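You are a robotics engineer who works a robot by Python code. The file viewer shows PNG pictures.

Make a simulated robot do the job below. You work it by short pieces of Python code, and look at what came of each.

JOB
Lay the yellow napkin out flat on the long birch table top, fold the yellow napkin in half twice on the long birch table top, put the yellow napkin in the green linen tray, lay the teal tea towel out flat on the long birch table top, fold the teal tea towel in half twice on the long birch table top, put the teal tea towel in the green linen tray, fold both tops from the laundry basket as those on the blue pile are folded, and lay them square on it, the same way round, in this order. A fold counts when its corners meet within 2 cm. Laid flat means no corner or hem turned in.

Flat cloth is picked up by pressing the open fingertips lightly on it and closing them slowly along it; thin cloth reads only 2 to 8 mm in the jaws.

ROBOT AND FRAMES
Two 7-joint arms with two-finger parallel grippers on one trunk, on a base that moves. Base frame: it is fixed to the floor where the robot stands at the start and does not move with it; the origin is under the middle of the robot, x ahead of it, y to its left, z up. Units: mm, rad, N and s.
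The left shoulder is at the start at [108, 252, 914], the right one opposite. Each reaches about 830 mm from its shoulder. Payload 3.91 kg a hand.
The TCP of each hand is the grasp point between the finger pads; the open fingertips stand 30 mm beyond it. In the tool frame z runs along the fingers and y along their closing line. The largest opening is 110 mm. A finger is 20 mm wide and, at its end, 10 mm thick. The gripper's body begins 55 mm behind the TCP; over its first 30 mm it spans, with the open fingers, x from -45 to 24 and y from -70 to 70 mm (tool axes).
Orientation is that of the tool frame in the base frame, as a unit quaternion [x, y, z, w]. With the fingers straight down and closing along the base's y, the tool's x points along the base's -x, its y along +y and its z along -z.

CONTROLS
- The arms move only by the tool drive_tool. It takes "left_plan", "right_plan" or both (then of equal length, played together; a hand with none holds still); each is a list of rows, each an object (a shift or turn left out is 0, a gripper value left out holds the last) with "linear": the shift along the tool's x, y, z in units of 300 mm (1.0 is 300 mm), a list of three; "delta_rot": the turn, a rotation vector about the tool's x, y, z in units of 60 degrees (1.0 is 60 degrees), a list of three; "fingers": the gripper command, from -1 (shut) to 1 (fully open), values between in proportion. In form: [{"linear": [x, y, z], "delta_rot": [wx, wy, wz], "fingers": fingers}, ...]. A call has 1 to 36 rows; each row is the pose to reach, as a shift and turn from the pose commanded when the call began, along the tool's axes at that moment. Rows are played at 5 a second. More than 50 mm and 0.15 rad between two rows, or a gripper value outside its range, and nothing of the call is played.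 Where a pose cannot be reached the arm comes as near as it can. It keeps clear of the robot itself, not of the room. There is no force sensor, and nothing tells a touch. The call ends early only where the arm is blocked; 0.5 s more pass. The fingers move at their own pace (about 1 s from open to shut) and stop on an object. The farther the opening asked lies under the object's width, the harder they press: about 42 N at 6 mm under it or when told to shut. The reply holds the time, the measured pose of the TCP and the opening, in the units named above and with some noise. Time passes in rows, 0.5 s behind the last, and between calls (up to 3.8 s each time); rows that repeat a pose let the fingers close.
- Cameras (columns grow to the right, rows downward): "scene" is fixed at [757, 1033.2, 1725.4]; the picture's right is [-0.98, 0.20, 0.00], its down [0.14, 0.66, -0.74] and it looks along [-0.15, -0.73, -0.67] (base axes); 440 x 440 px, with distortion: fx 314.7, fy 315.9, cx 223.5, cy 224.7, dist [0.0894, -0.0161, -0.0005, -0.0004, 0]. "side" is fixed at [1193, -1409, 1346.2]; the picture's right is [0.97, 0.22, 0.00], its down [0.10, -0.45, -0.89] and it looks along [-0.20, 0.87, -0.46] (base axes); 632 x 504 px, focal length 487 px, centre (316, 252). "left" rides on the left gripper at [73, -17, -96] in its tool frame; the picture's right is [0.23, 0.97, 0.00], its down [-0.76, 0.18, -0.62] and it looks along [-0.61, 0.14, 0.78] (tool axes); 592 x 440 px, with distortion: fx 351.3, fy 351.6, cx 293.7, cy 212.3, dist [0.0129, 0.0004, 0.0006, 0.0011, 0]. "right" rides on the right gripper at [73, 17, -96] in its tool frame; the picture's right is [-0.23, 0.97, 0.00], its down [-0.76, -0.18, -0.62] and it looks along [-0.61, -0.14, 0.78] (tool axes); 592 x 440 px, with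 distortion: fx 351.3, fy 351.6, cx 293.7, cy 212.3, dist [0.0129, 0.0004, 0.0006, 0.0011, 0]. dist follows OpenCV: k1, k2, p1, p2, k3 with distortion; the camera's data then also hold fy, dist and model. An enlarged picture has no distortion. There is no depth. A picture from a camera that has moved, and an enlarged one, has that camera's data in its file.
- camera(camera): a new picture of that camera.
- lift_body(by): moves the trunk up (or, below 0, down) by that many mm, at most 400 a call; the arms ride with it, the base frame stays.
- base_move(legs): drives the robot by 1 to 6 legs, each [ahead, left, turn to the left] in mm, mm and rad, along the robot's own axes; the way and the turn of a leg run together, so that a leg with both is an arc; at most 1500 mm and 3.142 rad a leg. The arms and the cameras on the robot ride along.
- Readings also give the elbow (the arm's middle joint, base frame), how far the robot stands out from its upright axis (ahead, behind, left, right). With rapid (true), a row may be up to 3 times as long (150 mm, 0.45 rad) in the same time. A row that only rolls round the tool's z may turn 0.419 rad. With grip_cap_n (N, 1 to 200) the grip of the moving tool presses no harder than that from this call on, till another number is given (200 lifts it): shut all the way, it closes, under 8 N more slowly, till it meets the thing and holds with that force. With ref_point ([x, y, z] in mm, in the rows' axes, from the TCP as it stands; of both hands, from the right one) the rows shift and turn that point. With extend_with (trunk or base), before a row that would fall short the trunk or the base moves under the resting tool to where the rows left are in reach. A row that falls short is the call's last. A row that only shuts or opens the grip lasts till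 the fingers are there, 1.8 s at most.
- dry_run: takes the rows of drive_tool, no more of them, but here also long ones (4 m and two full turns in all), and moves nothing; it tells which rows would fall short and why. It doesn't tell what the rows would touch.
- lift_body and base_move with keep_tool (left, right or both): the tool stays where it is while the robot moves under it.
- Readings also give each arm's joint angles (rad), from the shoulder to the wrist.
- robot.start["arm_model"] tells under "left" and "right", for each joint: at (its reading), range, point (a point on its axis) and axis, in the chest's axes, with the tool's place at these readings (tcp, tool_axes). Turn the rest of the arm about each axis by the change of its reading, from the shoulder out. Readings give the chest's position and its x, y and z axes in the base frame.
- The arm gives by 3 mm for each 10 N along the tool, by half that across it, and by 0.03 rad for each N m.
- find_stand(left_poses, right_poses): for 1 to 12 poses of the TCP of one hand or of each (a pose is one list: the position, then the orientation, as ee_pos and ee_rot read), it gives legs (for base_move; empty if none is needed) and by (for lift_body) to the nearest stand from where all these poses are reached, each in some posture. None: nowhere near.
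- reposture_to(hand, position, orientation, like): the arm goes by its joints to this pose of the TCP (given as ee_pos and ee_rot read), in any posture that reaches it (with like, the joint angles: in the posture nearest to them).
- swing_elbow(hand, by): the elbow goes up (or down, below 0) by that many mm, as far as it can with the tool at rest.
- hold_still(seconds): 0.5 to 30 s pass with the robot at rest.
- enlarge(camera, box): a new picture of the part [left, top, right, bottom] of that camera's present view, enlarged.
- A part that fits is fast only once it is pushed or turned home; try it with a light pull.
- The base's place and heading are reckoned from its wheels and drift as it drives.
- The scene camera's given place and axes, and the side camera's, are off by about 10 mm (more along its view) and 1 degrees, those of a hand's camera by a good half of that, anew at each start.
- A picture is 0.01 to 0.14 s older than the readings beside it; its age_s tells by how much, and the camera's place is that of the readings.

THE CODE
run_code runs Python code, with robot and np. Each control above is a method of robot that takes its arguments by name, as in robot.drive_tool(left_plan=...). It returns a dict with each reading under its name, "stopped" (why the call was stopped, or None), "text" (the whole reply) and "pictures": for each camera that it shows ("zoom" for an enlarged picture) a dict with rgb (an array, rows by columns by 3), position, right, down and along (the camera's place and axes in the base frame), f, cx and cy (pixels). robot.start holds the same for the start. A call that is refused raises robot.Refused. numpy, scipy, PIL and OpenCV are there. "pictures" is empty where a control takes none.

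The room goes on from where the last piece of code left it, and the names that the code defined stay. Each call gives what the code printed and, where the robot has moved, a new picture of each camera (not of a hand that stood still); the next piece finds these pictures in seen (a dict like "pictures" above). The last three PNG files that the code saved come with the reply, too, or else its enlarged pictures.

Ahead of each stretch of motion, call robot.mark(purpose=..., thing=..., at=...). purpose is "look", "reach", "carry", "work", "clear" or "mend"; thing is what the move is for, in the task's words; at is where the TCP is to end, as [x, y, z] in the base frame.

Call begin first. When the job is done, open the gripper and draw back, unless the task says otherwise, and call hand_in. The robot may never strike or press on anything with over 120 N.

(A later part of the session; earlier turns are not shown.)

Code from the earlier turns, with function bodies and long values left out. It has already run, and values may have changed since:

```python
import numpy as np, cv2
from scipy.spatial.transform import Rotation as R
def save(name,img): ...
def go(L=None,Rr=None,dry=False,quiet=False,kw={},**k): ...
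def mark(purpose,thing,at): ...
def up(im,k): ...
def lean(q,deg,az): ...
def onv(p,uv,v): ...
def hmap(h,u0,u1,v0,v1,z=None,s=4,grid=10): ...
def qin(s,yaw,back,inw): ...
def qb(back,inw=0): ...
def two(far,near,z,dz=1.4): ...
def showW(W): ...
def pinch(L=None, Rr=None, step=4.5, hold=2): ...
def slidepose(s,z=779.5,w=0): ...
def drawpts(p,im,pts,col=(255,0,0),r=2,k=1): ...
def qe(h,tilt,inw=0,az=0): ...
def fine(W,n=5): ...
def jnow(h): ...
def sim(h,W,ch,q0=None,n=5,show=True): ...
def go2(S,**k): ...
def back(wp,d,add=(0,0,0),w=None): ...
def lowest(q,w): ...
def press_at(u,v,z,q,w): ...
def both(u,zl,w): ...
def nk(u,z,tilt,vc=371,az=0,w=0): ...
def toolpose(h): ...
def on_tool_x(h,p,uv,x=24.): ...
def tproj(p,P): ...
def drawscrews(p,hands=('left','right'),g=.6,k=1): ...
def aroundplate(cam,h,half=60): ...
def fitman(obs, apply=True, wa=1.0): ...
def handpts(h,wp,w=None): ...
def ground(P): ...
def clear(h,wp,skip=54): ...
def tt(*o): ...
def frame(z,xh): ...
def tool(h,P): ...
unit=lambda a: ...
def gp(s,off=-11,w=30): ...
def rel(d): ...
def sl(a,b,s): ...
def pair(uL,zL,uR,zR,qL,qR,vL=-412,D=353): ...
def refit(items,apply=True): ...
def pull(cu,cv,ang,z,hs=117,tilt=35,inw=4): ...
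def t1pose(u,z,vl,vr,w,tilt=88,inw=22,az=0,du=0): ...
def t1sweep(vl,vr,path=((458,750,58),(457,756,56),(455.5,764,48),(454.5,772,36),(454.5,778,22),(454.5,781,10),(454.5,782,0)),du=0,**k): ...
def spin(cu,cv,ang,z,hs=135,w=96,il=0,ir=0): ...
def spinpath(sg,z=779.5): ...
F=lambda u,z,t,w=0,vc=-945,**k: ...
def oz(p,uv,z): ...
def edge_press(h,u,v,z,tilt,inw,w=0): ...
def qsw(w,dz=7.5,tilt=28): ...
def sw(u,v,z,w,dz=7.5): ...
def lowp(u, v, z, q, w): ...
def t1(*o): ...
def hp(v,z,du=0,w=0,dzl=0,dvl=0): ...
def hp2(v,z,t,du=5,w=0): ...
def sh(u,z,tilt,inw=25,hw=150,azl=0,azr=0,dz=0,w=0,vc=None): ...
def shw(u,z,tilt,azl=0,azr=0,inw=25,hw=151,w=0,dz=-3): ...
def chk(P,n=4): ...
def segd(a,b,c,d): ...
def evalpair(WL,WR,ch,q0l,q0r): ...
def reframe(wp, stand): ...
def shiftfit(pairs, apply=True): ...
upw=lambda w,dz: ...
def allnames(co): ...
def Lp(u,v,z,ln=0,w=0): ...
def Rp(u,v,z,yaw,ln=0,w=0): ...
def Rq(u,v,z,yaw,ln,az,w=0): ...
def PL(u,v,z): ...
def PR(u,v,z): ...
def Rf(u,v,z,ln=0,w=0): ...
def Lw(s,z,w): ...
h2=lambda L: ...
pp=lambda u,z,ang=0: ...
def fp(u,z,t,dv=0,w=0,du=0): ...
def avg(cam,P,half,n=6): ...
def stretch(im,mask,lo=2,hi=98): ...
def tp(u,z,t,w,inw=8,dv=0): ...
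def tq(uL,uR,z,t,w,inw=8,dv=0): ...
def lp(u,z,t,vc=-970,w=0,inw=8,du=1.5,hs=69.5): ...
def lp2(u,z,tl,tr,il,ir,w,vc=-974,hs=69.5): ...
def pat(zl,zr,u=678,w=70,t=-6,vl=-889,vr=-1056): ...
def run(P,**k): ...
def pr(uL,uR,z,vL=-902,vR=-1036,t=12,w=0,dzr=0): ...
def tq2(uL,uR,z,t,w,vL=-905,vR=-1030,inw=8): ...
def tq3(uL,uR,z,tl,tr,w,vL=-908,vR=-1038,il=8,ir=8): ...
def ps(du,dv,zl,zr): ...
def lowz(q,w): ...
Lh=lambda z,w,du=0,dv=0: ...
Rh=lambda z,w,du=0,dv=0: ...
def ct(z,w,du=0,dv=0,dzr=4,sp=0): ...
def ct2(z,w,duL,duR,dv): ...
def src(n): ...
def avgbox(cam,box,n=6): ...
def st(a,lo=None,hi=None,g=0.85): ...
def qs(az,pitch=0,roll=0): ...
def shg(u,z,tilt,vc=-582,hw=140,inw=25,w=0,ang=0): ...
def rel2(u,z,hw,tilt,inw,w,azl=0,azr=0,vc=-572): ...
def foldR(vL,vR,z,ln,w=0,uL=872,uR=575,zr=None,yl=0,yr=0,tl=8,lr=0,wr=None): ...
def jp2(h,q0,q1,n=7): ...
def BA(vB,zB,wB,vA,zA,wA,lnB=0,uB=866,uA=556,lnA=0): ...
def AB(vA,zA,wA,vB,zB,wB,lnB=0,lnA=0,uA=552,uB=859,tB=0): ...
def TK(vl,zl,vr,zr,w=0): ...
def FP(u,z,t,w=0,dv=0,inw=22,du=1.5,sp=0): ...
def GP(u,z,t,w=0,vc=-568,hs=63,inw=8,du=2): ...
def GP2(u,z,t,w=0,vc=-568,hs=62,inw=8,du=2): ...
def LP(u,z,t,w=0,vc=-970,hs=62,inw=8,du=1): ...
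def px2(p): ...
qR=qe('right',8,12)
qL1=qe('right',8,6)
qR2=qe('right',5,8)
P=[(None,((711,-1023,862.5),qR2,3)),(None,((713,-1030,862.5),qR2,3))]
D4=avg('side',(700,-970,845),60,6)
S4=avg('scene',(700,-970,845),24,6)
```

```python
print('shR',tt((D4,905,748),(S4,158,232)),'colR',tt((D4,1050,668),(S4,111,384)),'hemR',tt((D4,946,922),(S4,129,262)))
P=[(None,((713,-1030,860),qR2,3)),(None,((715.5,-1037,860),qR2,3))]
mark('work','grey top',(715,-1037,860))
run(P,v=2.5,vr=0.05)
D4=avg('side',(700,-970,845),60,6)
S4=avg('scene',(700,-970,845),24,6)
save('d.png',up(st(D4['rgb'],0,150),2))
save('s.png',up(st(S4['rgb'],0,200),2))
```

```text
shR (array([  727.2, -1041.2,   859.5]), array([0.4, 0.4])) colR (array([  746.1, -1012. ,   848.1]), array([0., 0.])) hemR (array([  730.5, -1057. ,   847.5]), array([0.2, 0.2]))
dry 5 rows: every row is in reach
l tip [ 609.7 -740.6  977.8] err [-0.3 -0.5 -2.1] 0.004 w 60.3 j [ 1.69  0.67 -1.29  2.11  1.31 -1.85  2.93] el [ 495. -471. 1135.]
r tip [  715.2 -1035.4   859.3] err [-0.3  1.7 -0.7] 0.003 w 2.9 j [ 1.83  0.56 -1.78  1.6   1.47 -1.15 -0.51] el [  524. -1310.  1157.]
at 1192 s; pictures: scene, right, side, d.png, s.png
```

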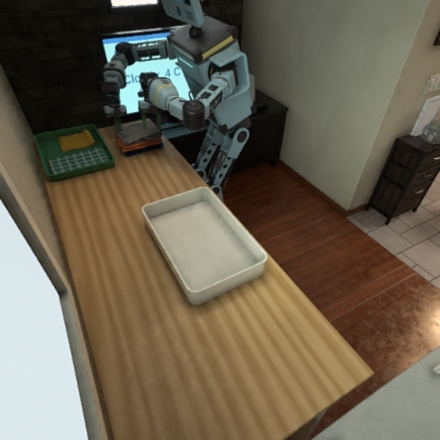

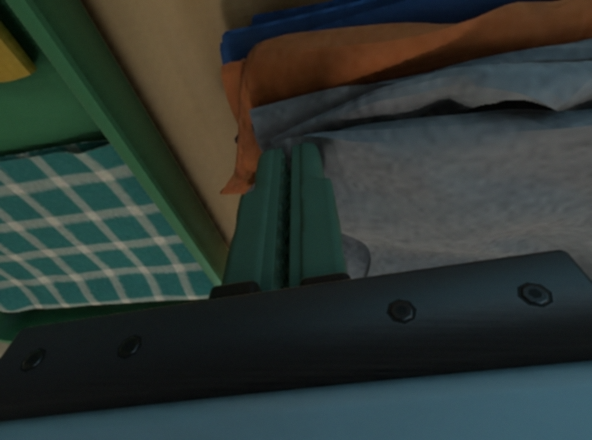

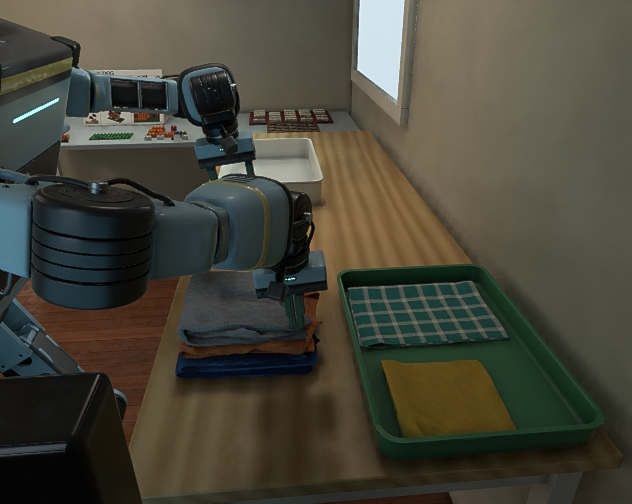

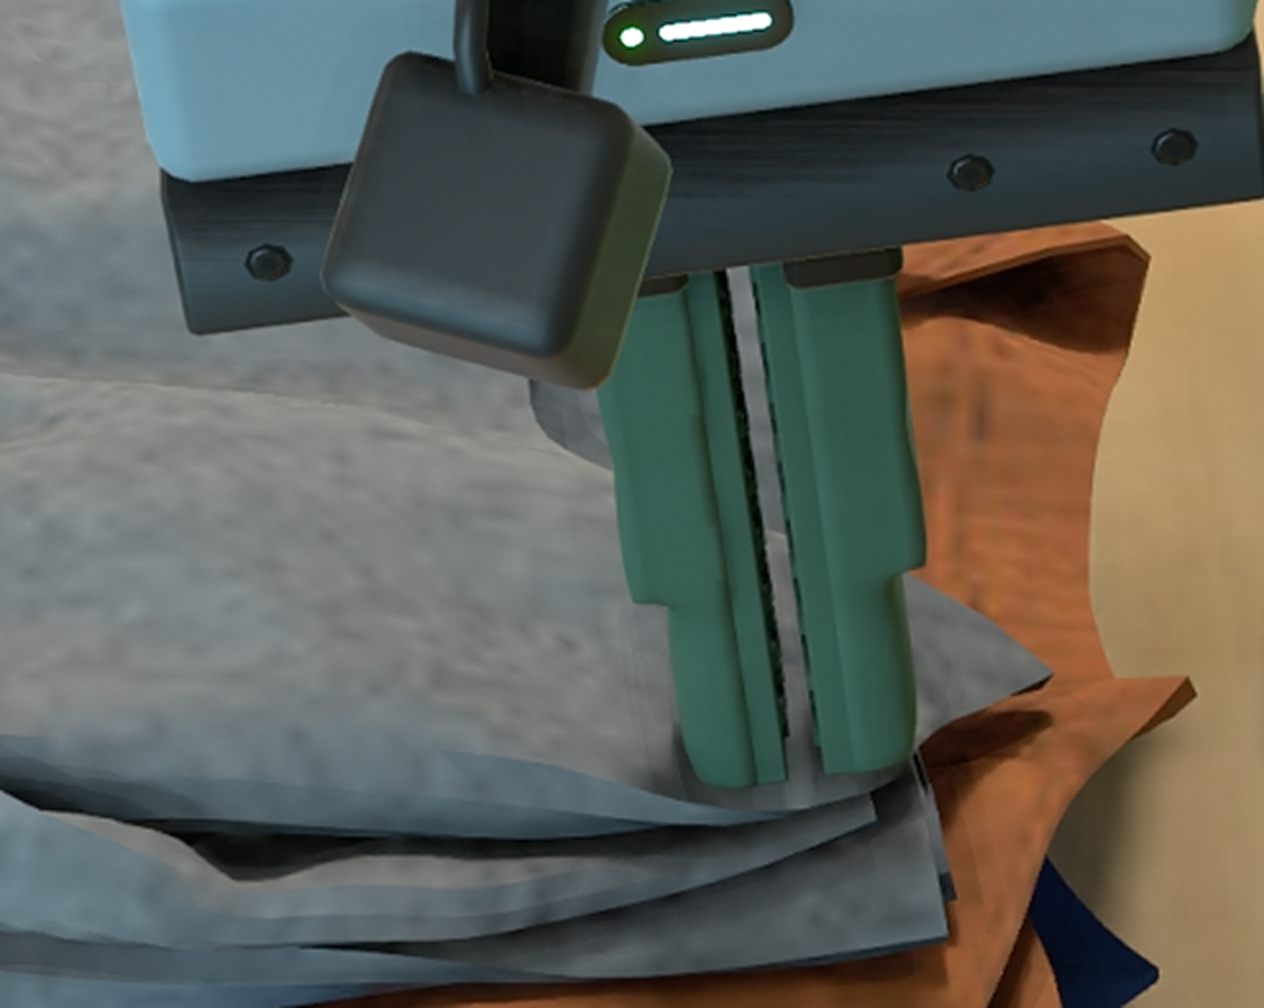

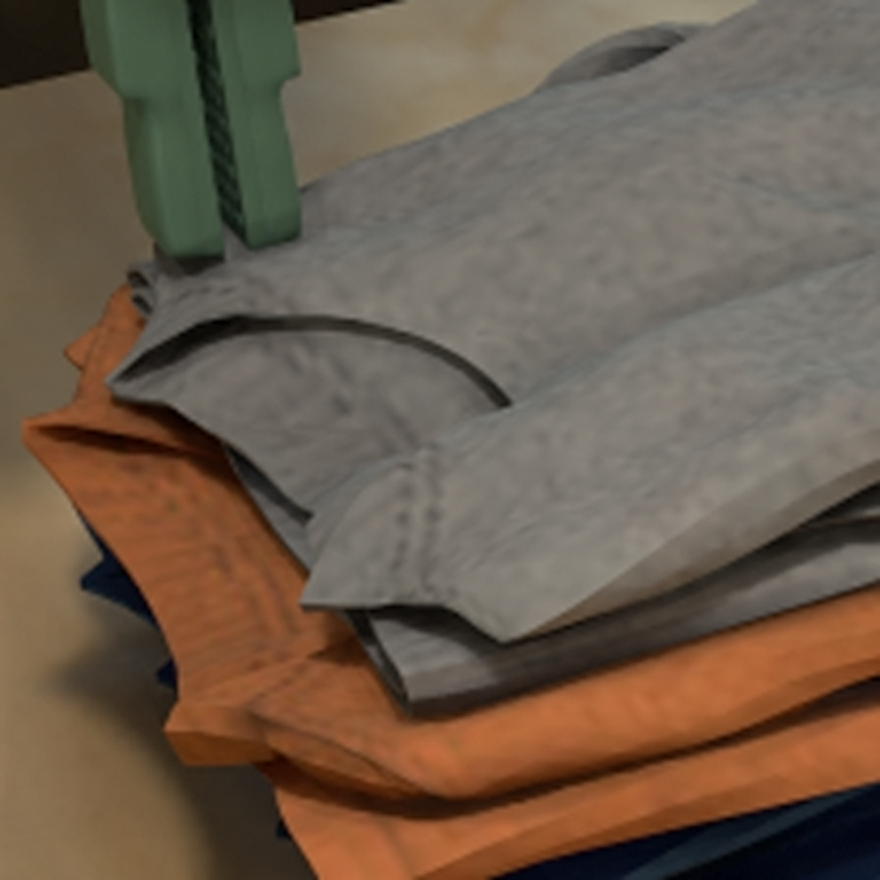

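```python
print('colR',tt((D4,1053,675),(S4,107,383)),'hemR',tt((D4,946,932),(S4,130,270)))
qR3=qe('right',5,-4)
assert (qR3*toolpose('right')[1].inv()).magnitude()<0.25
P=[(None,((715.5,-1036,855),qR3,3)),(None,((717,-1042,855),qR3,3))]
mark('work','grey top',(717,-1042,855))
run(P,v=2.5,vr=0.06)
D4=avg('side',(700,-970,845),60,6)
S4=avg('scene',(700,-970,845),24,6)
save('d.png',up(st(D4['rgb'],0,150),2))
save('s.png',up(st(S4['rgb'],0,200),2))
```

```text
colR (array([  746.4, -1013.2,   847.9]), array([0.1, 0.1])) hemR (array([  730.6, -1056.9,   846. ]), array([0.1, 0.1]))
dry 7 rows: every row is in reach
l tip [ 609.7 -740.6  977.8] err [-0.3 -0.5 -2.1] 0.004 w 60.3 j [ 1.69  0.67 -1.29  2.11  1.31 -1.85  2.93] el [ 495. -471. 1135.]
r tip [  716.4 -1041.5   854.1] err [-0.6  0.4 -0.9] 0.005 w 2.9 j [ 1.87  0.45 -1.84  1.54  1.41 -1.29 -0.43] el [  544. -1275.  1165.]
at 1194 s; pictures: scene, right, side, d.png, s.png
```

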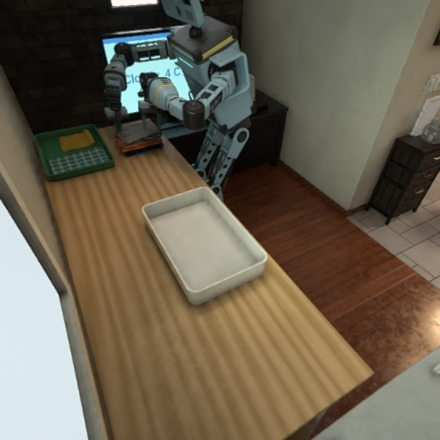

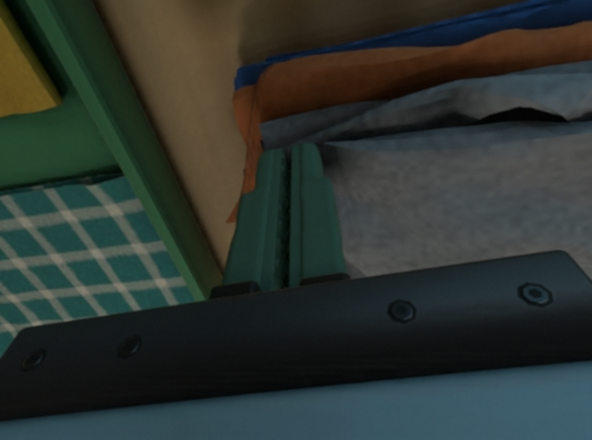

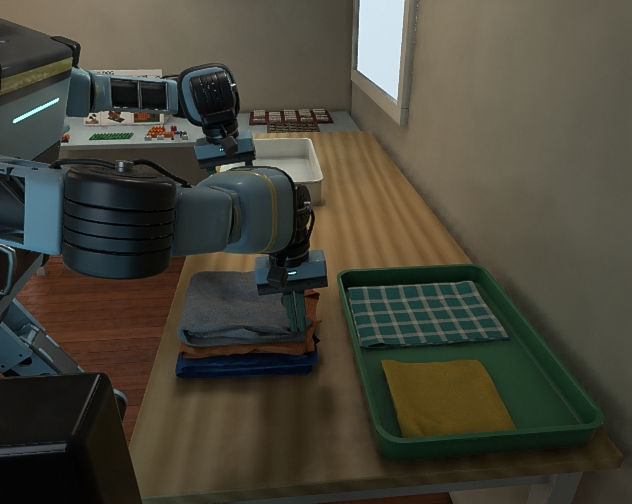

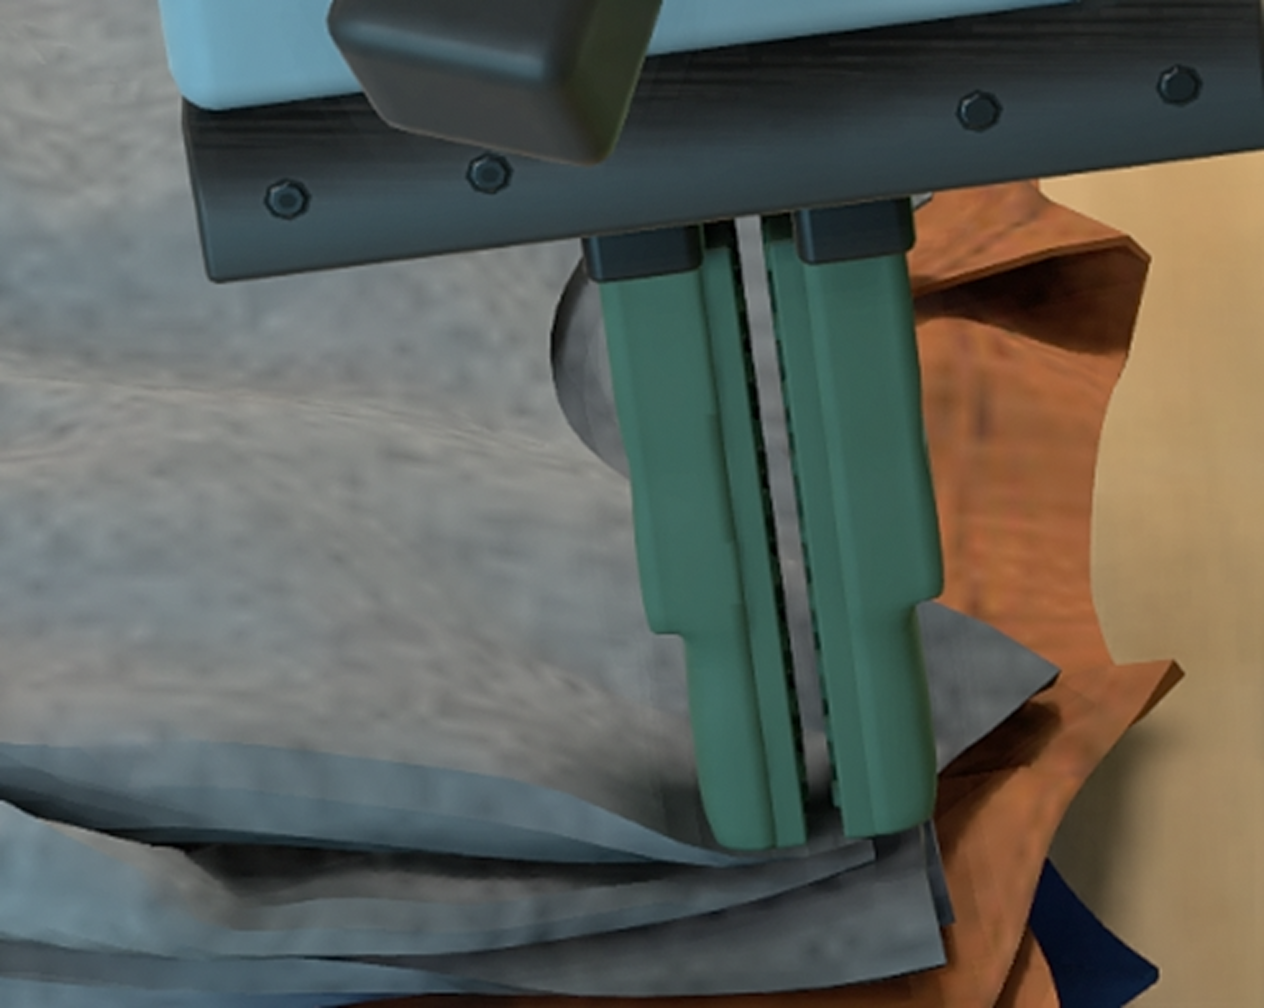

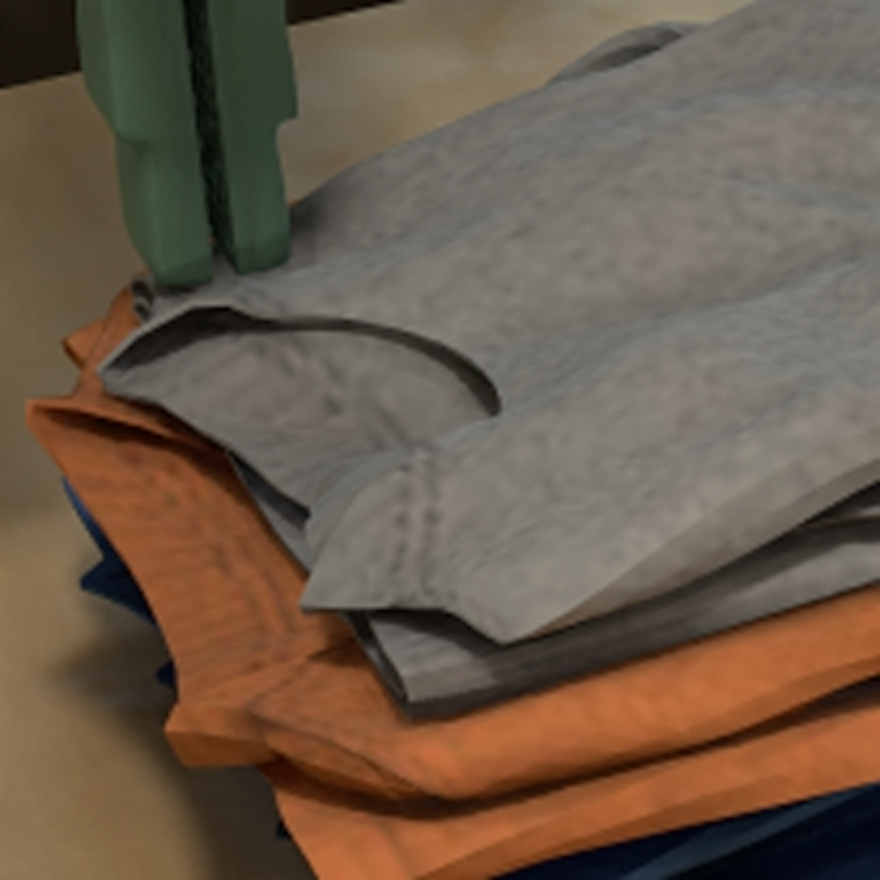

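```python
print('colR',tt((D4,1061,674),(S4,99,373)),'hemR',tt((D4,945,960),(S4,132,288)),'orR',tt((D4,1178,663),(S4,28,403)))
rz=avg('right',(722,-1048,852),28,5)
save('r.png',up(st(rz['rgb'],0,110),2))
```

```text
colR (array([  747.1, -1014.9,   849.2]), array([0., 0.])) hemR (array([  730.7, -1057.2,   842.5]), array([0.1, 0.1])) orR (array([  760.8, -1012.3,   848. ]), array([0., 0.]))
at 1194 s; pictures: r.png
```

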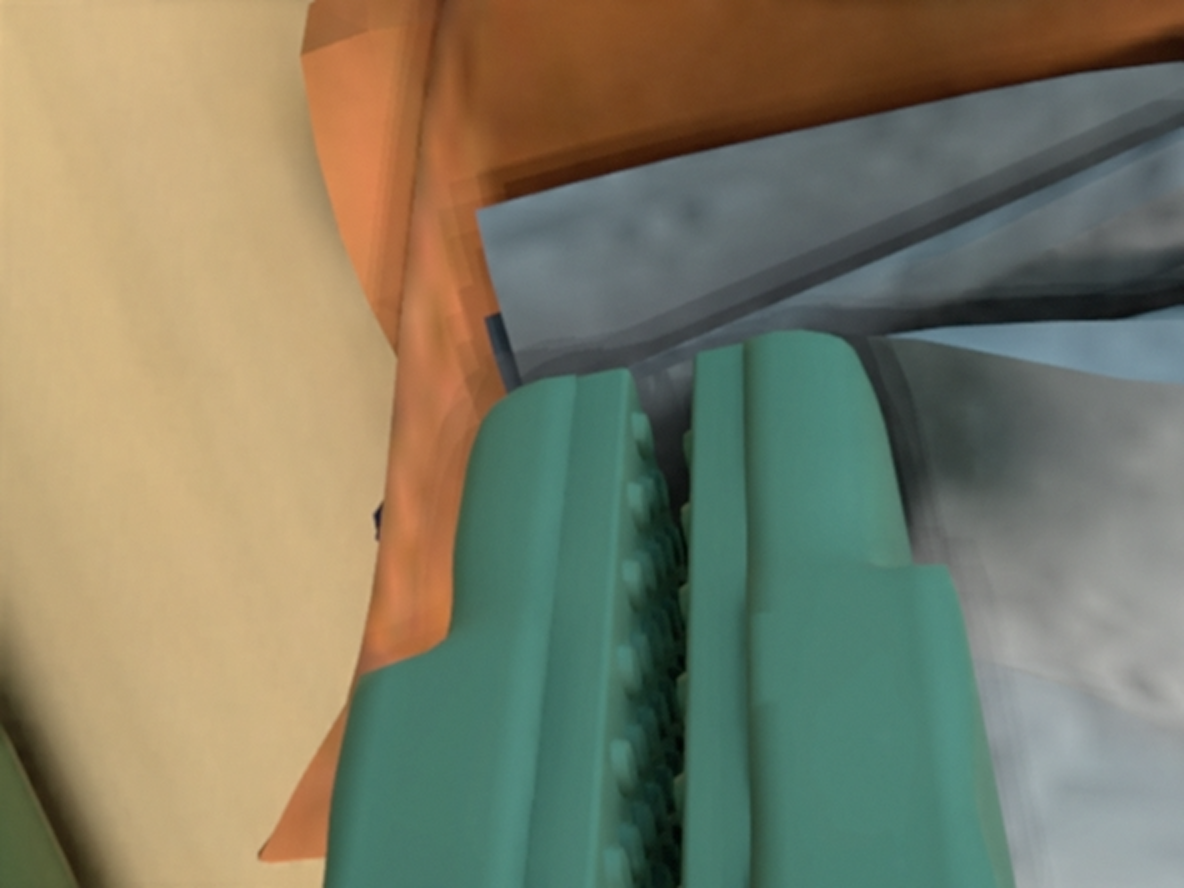

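```python
qR4=qe('right',5,-7)
P=[(None,((717,-1042.5,852.5),qR4,3)),(None,((718,-1047.5,852.5),qR4,3))]
mark('work','grey top',(718,-1047,853))
run(P,v=2.5,vr=0.06,quiet=True)
mark('clear','grey top',(714,-1052,900))
run([(None,((718,-1048,872),qR4,3))],v=7,vr=0.06,quiet=True)
run([(None,((712,-1055,905),qe('right',5,0),10))],v=20,vr=0.08)
D4=avg('side',(700,-970,845),60,6)
S4=avg('scene',(700,-970,845),24,6)
save('d.png',up(st(D4['rgb'],0,150),2))
save('s.png',up(st(S4['rgb'],0,200),2))
```

```text
dry 5 rows: every row is in reach
dry 4 rows: every row is in reach
dry 2 rows: every row is in reach
l tip [ 609.7 -740.5  977.6] err [-0.4 -0.3 -2.3] 0.004 w 60.3 j [ 1.69  0.67 -1.28  2.11  1.31 -1.86  2.93] el [ 499. -473. 1130.]
r tip [  714.4 -1053.9   904.3] err [ 2.3  1.2 -0.7] 0.006 w 9.1 j [ 1.95  0.55 -1.79  1.64  1.48 -1.32 -0.46] el [  528. -1308.  1188.]
at 1197 s; pictures: scene, right, side, d.png, s.png
```

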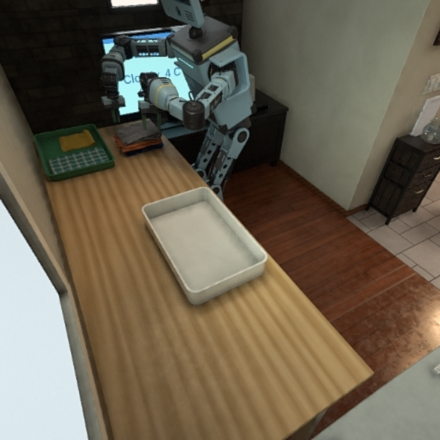

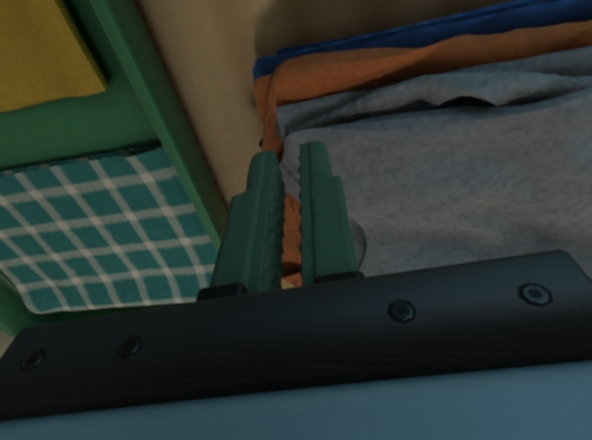

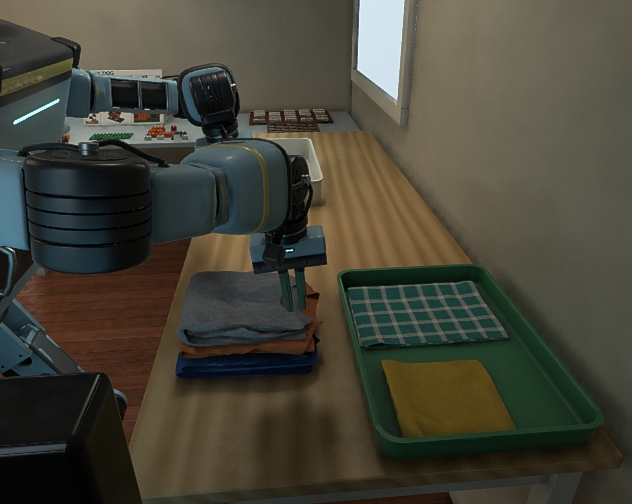

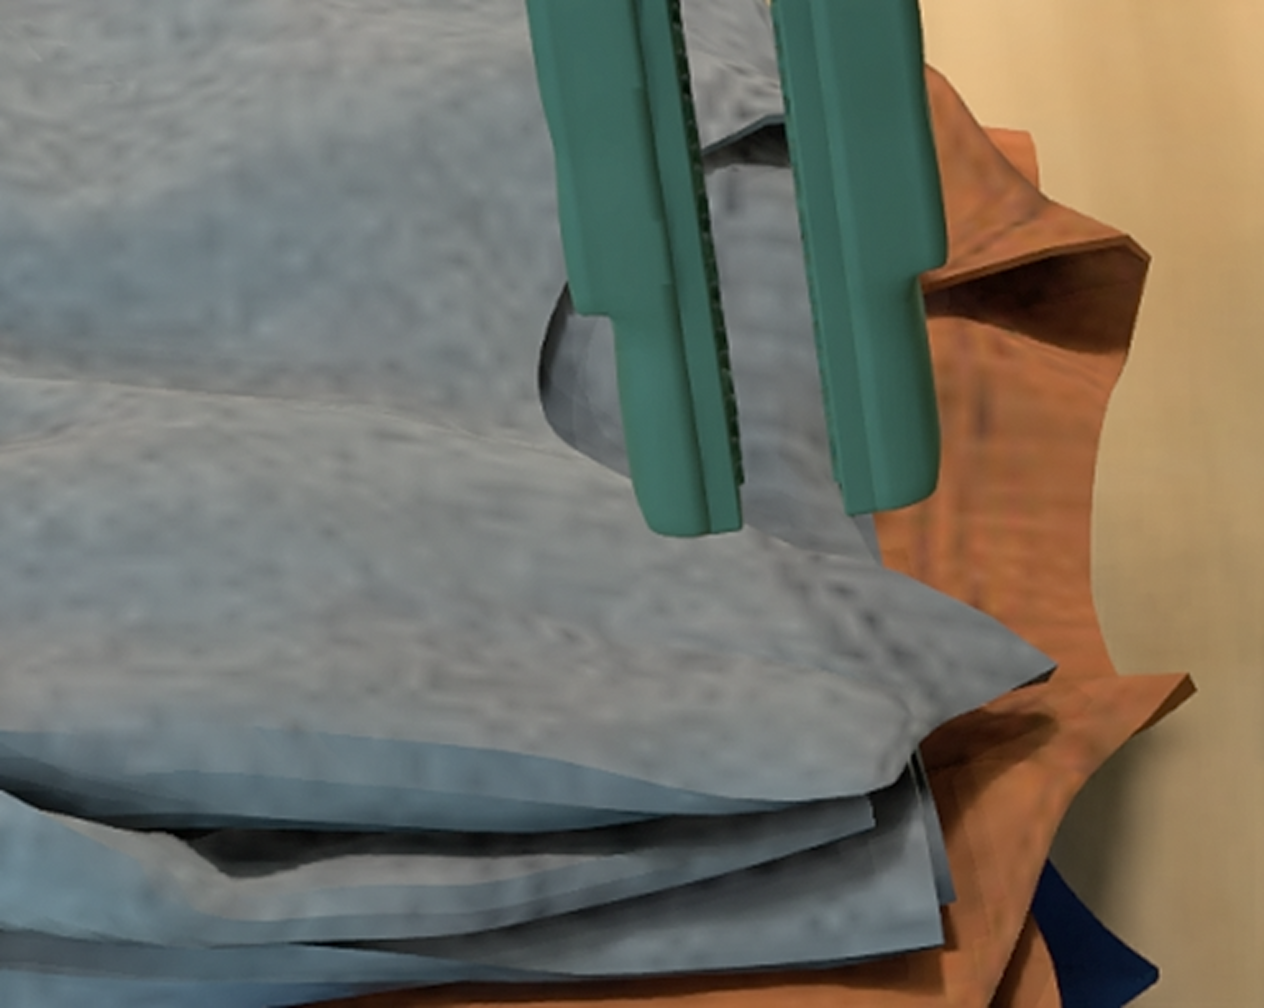

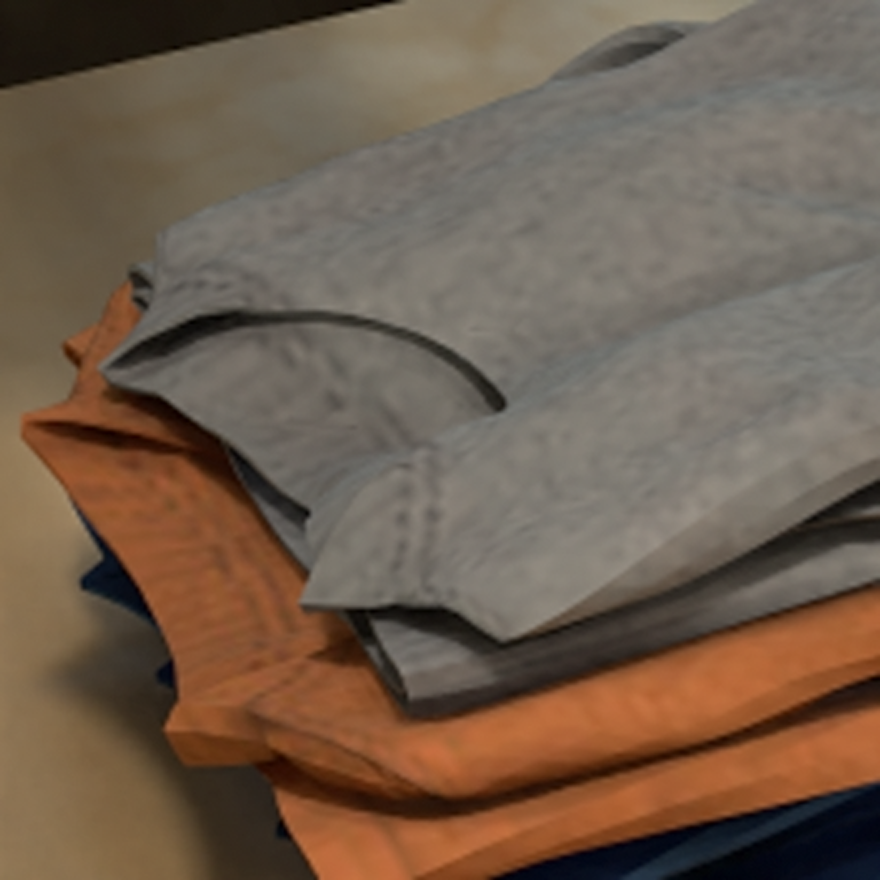

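```python
sh=tt((D4,890,786),(S4,160,232))[0]; hm=tt((D4,942,942),(S4,131,272))[0]
print('shR',tt((D4,890,786),(S4,160,232)),'hemR',hm,'gap',np.linalg.norm((sh-hm)[:2]),np.linalg.norm(sh-hm))
print('colR',tt((D4,1056,667),(S4,100,374)))
for v in (-872,-874,-876):
    a=onv(S4,(505/2,640/2),v); b=onv(S4,(408/2,708/2),-874.6)
    print(np.round(a,1),np.round(b,1),np.linalg.norm((a-b)[:2]),np.linalg.norm(a-b))
rz=avg('right',(640,-1040,850),130,5)
save('r.png',up(st(rz['rgb'],0,110),2))
D6=avgbox('side',(160,250,340,394),6)
save('d.png',up(st(D6['rgb'],0,150),2))
```

```text
shR (array([  725.7, -1045.3,   857.4]), array([0.1, 0.1])) hemR [  730.3 -1057.6   845.3] gap 13.132021931142138 17.856651421809147
colR (array([  746.9, -1013.9,   849.4]), array([0.3, 0.3]))
[ 715.9 -872.   857.6] [ 733.8 -874.6  848.3] 18.087841220001884 20.338633189081328
[ 715.5 -874.   856.5] [ 733.8 -874.6  848.3] 18.30983342360051 20.06215342379773
[ 715.1 -876.   855.4] [ 733.8 -874.6  848.3] 18.752333188166144 20.051433863940943
at 1197 s; pictures: r.png, d.png
```

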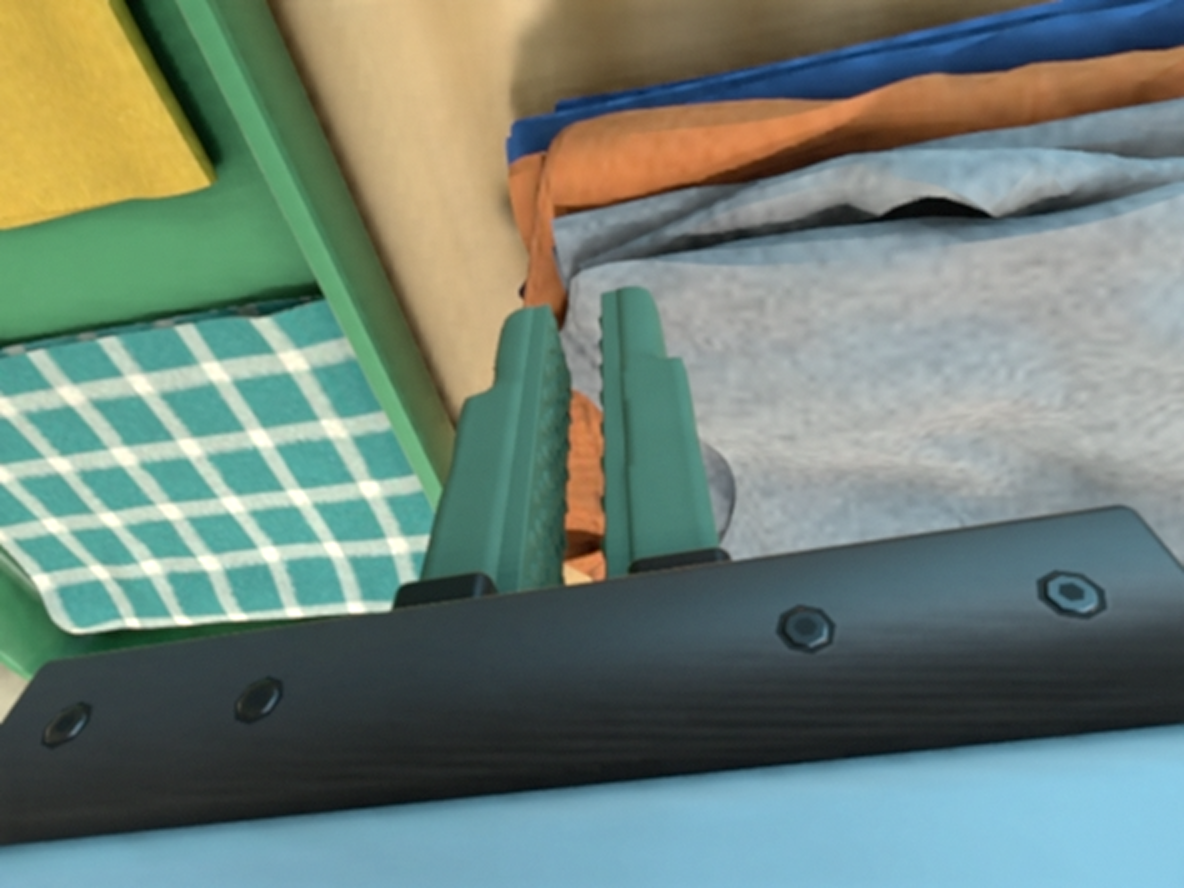

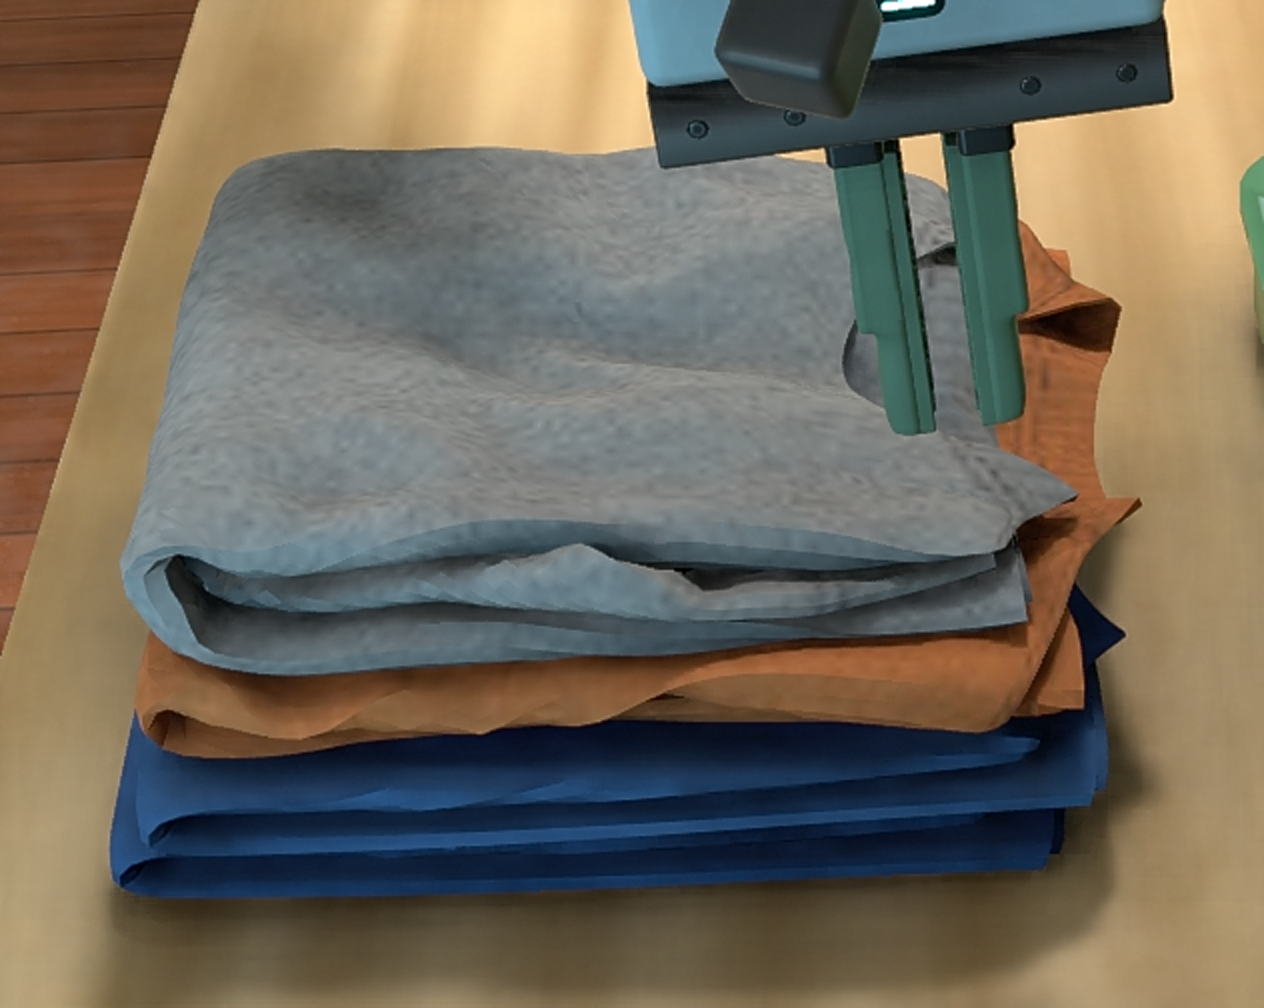

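```python
am=robot.start['arm_model']['left']
print(np.round(am['range'],2).tolist()); print(np.round(am['axis'][6],2), np.round(am['tool_axes'],2))
qLc=toolpose('left')[1]
qLf=R.from_euler('z',45,degrees=True)*qe('right',8,0)
qS=qe('right',2,0)
P=[(((585,-680,1000),sl(qLc,qLf,0.6) if False else R.from_euler('z',25,degrees=True)*qe('right',8,3),90),((700,-965,915),qS,3)),
   (((560,-630,1010),qLf,108),((699,-892,895),qS,3)),
   (((560,-630,1010),qLf,108),((700,-886,876),qS,3))]
for k,h in enumerate(('left','right')):
    print(h,[round((p[k][1]*toolpose(h)[1].inv()).magnitude(),2) for p in P])
print(chk(P))
```

```text
[[-1.15, 2.97], [-0.4, 2.57], [-2.57, 2.57], [0.03, 2.51], [-2.86, 2.86], [-2.01, 2.01], [-3.0, 3.0]]
[-0.65  0.    0.76] [[-0.76 -0.   -0.65]
 [-0.    1.   -0.  ]
 [ 0.65 -0.   -0.76]]
left [0.43, 0.78, 0.78]
right [0.05, 0.05, 0.05]
[('left', 196.0, (219.9, array([ 542., -744., 1000.]))), ('right', 63.6, (88.4, array([ 682., -876.,  900.])))]
at 1197 s; pictures: none, as the robot has not moved
```

```python
mark('reach','grey top',(700,-886,856))
run(P,v=32,vr=0.13,vw=25)
mark('work','grey top',(710,-886,855))
run([(None,((701,-886,855),qS,3))],v=6,vr=0.06,quiet=True)
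run([(None,((709,-886,854.5),qS,3))],v=2.5,vr=0.06)
D4=avg('side',(700,-970,845),60,6)
S4=avg('scene',(700,-970,845),24,6)
save('d.png',up(st(D4['rgb'],0,150),2))
save('s.png',up(st(S4['rgb'],0,200),2))
```

```text
dry 8 rows: left hand would fall short: row 2, 3, 4, 5, 6, 7, 8 (row 2: joint 6, 7 at its end (1 is at the shoulder); short by 6.0 mm and 0.035 rad; another posture of the arm reaches the last pose; with extend_with the robot looks for a place from which the rows are in reach)
Traceback (most recent call last):
  File "code561", line 2, in <module>
    run(P,v=32,vr=0.13,vw=25)
    ~~~^^^^^^^^^^^^^^^^^^^^^^
  File "code427", line 5, in run
    if 'every row' not in r['text']: raise RuntimeError('dry run falls short; nothing moved')
                                     ^^^^^^^^^^^^^^^^^^^^^^^^^^^^^^^^^^^^^^^^^^^^^^^^^^^^^^^^
RuntimeError: dry run falls short; nothing moved
at 1197 s; pictures: scene, side
```

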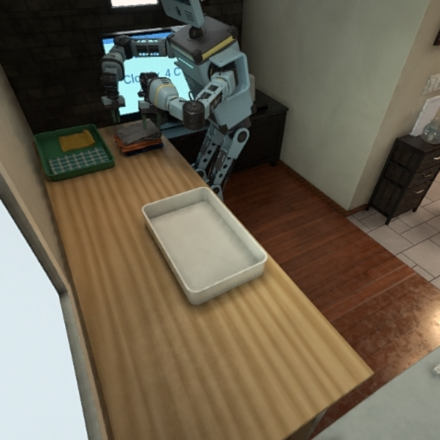

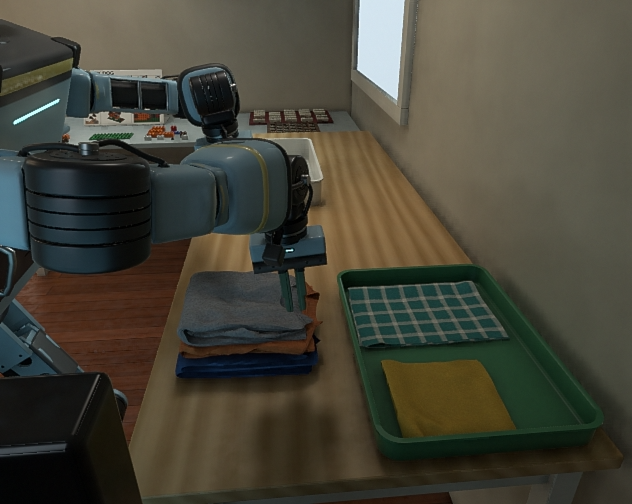

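```python
print(np.round(qLc.as_matrix(),2))
for yaw in (45,-45,-70):
    for ln in (10,25):
        qf=lean(R.from_euler('z',yaw,degrees=True)*qe('right',0,0),ln,0)
        print(yaw,ln,np.round(qf.as_matrix()[:,2],2))
        go(L=[((600,-630,1000),qf,108)],dry=True)
```

```text
[[ 0.01 -0.99  0.14]
 [-0.99  0.    0.1 ]
 [-0.1  -0.14 -0.99]]
45 10 [ 0.17  0.   -0.98]
dry 8 rows: left hand would fall short: row 3, 4, 5, 6, 7, 8 (row 3: joint 6, 7 at its end (1 is at the shoulder); short by 10.0 mm and 0.07 rad; another posture of the arm reaches the last pose; with extend_with the robot looks for a place from which the rows are in reach)
45 25 [ 0.42  0.   -0.91]
dry 8 rows: left hand would fall short: row 3, 4, 5, 6, 7, 8 (row 3: joint 6, 7 at its end (1 is at the shoulder); short by 7.0 mm and 0.052 rad; another posture of the arm reaches the last pose; with extend_with the robot looks for a place from which the rows are in reach)
-45 10 [ 0.17  0.   -0.98]
dry 8 rows: every row is in reach
-45 25 [ 0.42  0.   -0.91]
dry 8 rows: every row is in reach
-70 10 [ 0.17  0.   -0.98]
dry 11 rows: every row is in reach
-70 25 [ 0.42 -0.   -0.91]
dry 11 rows: every row is in reach
at 1197 s; pictures: scene, side
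```

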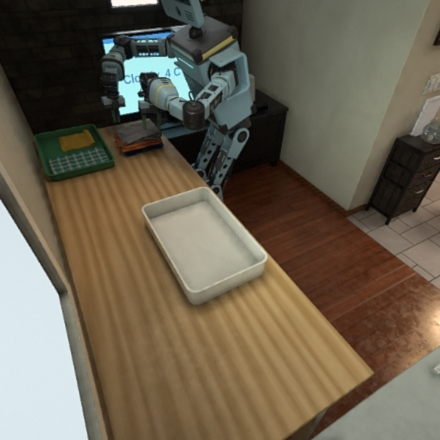

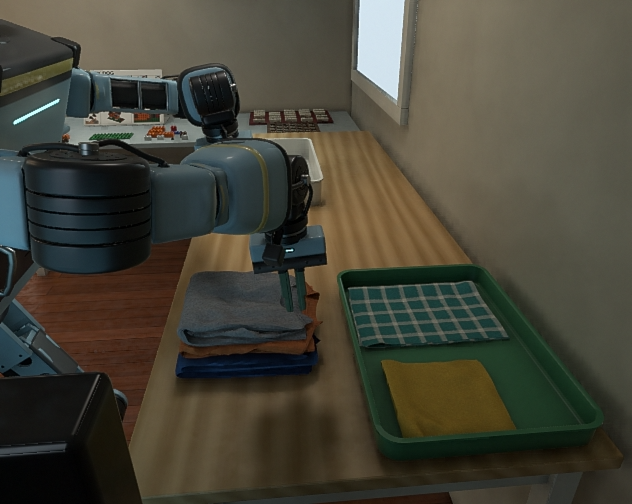

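```python
qLf=lean(R.from_euler('z',-45,degrees=True)*qe('right',0,0),18,0)
qLm=lean(R.from_euler('z',-22,degrees=True)*qe('right',0,3),13,0)
P=[(((600,-680,992),qLm,85),((700,-970,915),qS,3)),
   (((590,-630,1000),qLf,108),((699,-895,897),qS,3)),
   (((590,-630,1000),qLf,108),((700,-886,876),qS,3))]
mark('reach','grey top',(700,-886,856))
run(P,v=32,vr=0.13,vw=25)
mark('work','grey top',(710,-886,855))
run([(None,((701,-886,855),qS,3))],v=6,vr=0.06,quiet=True)
run([(None,((709,-886,854.5),qS,3))],v=2.5,vr=0.06)
D4=avg('side',(700,-970,845),60,6)
S4=avg('scene',(700,-970,845),24,6)
save('d.png',up(st(D4['rgb'],0,150),2))
save('s.png',up(st(S4['rgb'],0,200),2))
```

```text
dry 8 rows: every row is in reach
l tip [ 590.  -629.5 1000. ] err [ 0.1  0.7 -0. ] 0.008 w 108.6 j [ 1.68  1.17 -1.22  2.37  1.3  -1.6   1.94] el [ 379. -359. 1164.]
r tip [ 699.6 -884.3  875. ] err [-0.4  1.6 -1. ] 0.004 w 2.2 j [ 1.86  0.09 -1.77  1.29  1.52 -1.34 -0.34] el [  563. -1159.  1156.]
dry 5 rows: every row is in reach
dry 5 rows: every row is in reach
l tip [ 590.1 -629.7 1000.1] err [0.2 0.4 0.1] 0.006 w 108.6 j [ 1.68  1.17 -1.22  2.37  1.3  -1.59  1.94] el [ 378. -361. 1163.]
r tip [ 710.2 -886.5  852.2] err [ 1.3 -0.6 -2.3] 0.004 w 2.2 j [ 1.83  0.06 -1.8   1.22  1.52 -1.3  -0.39] el [  562. -1147.  1152.]
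at 1201 s; pictures: scene, right, left, side, d.png, s.png
```

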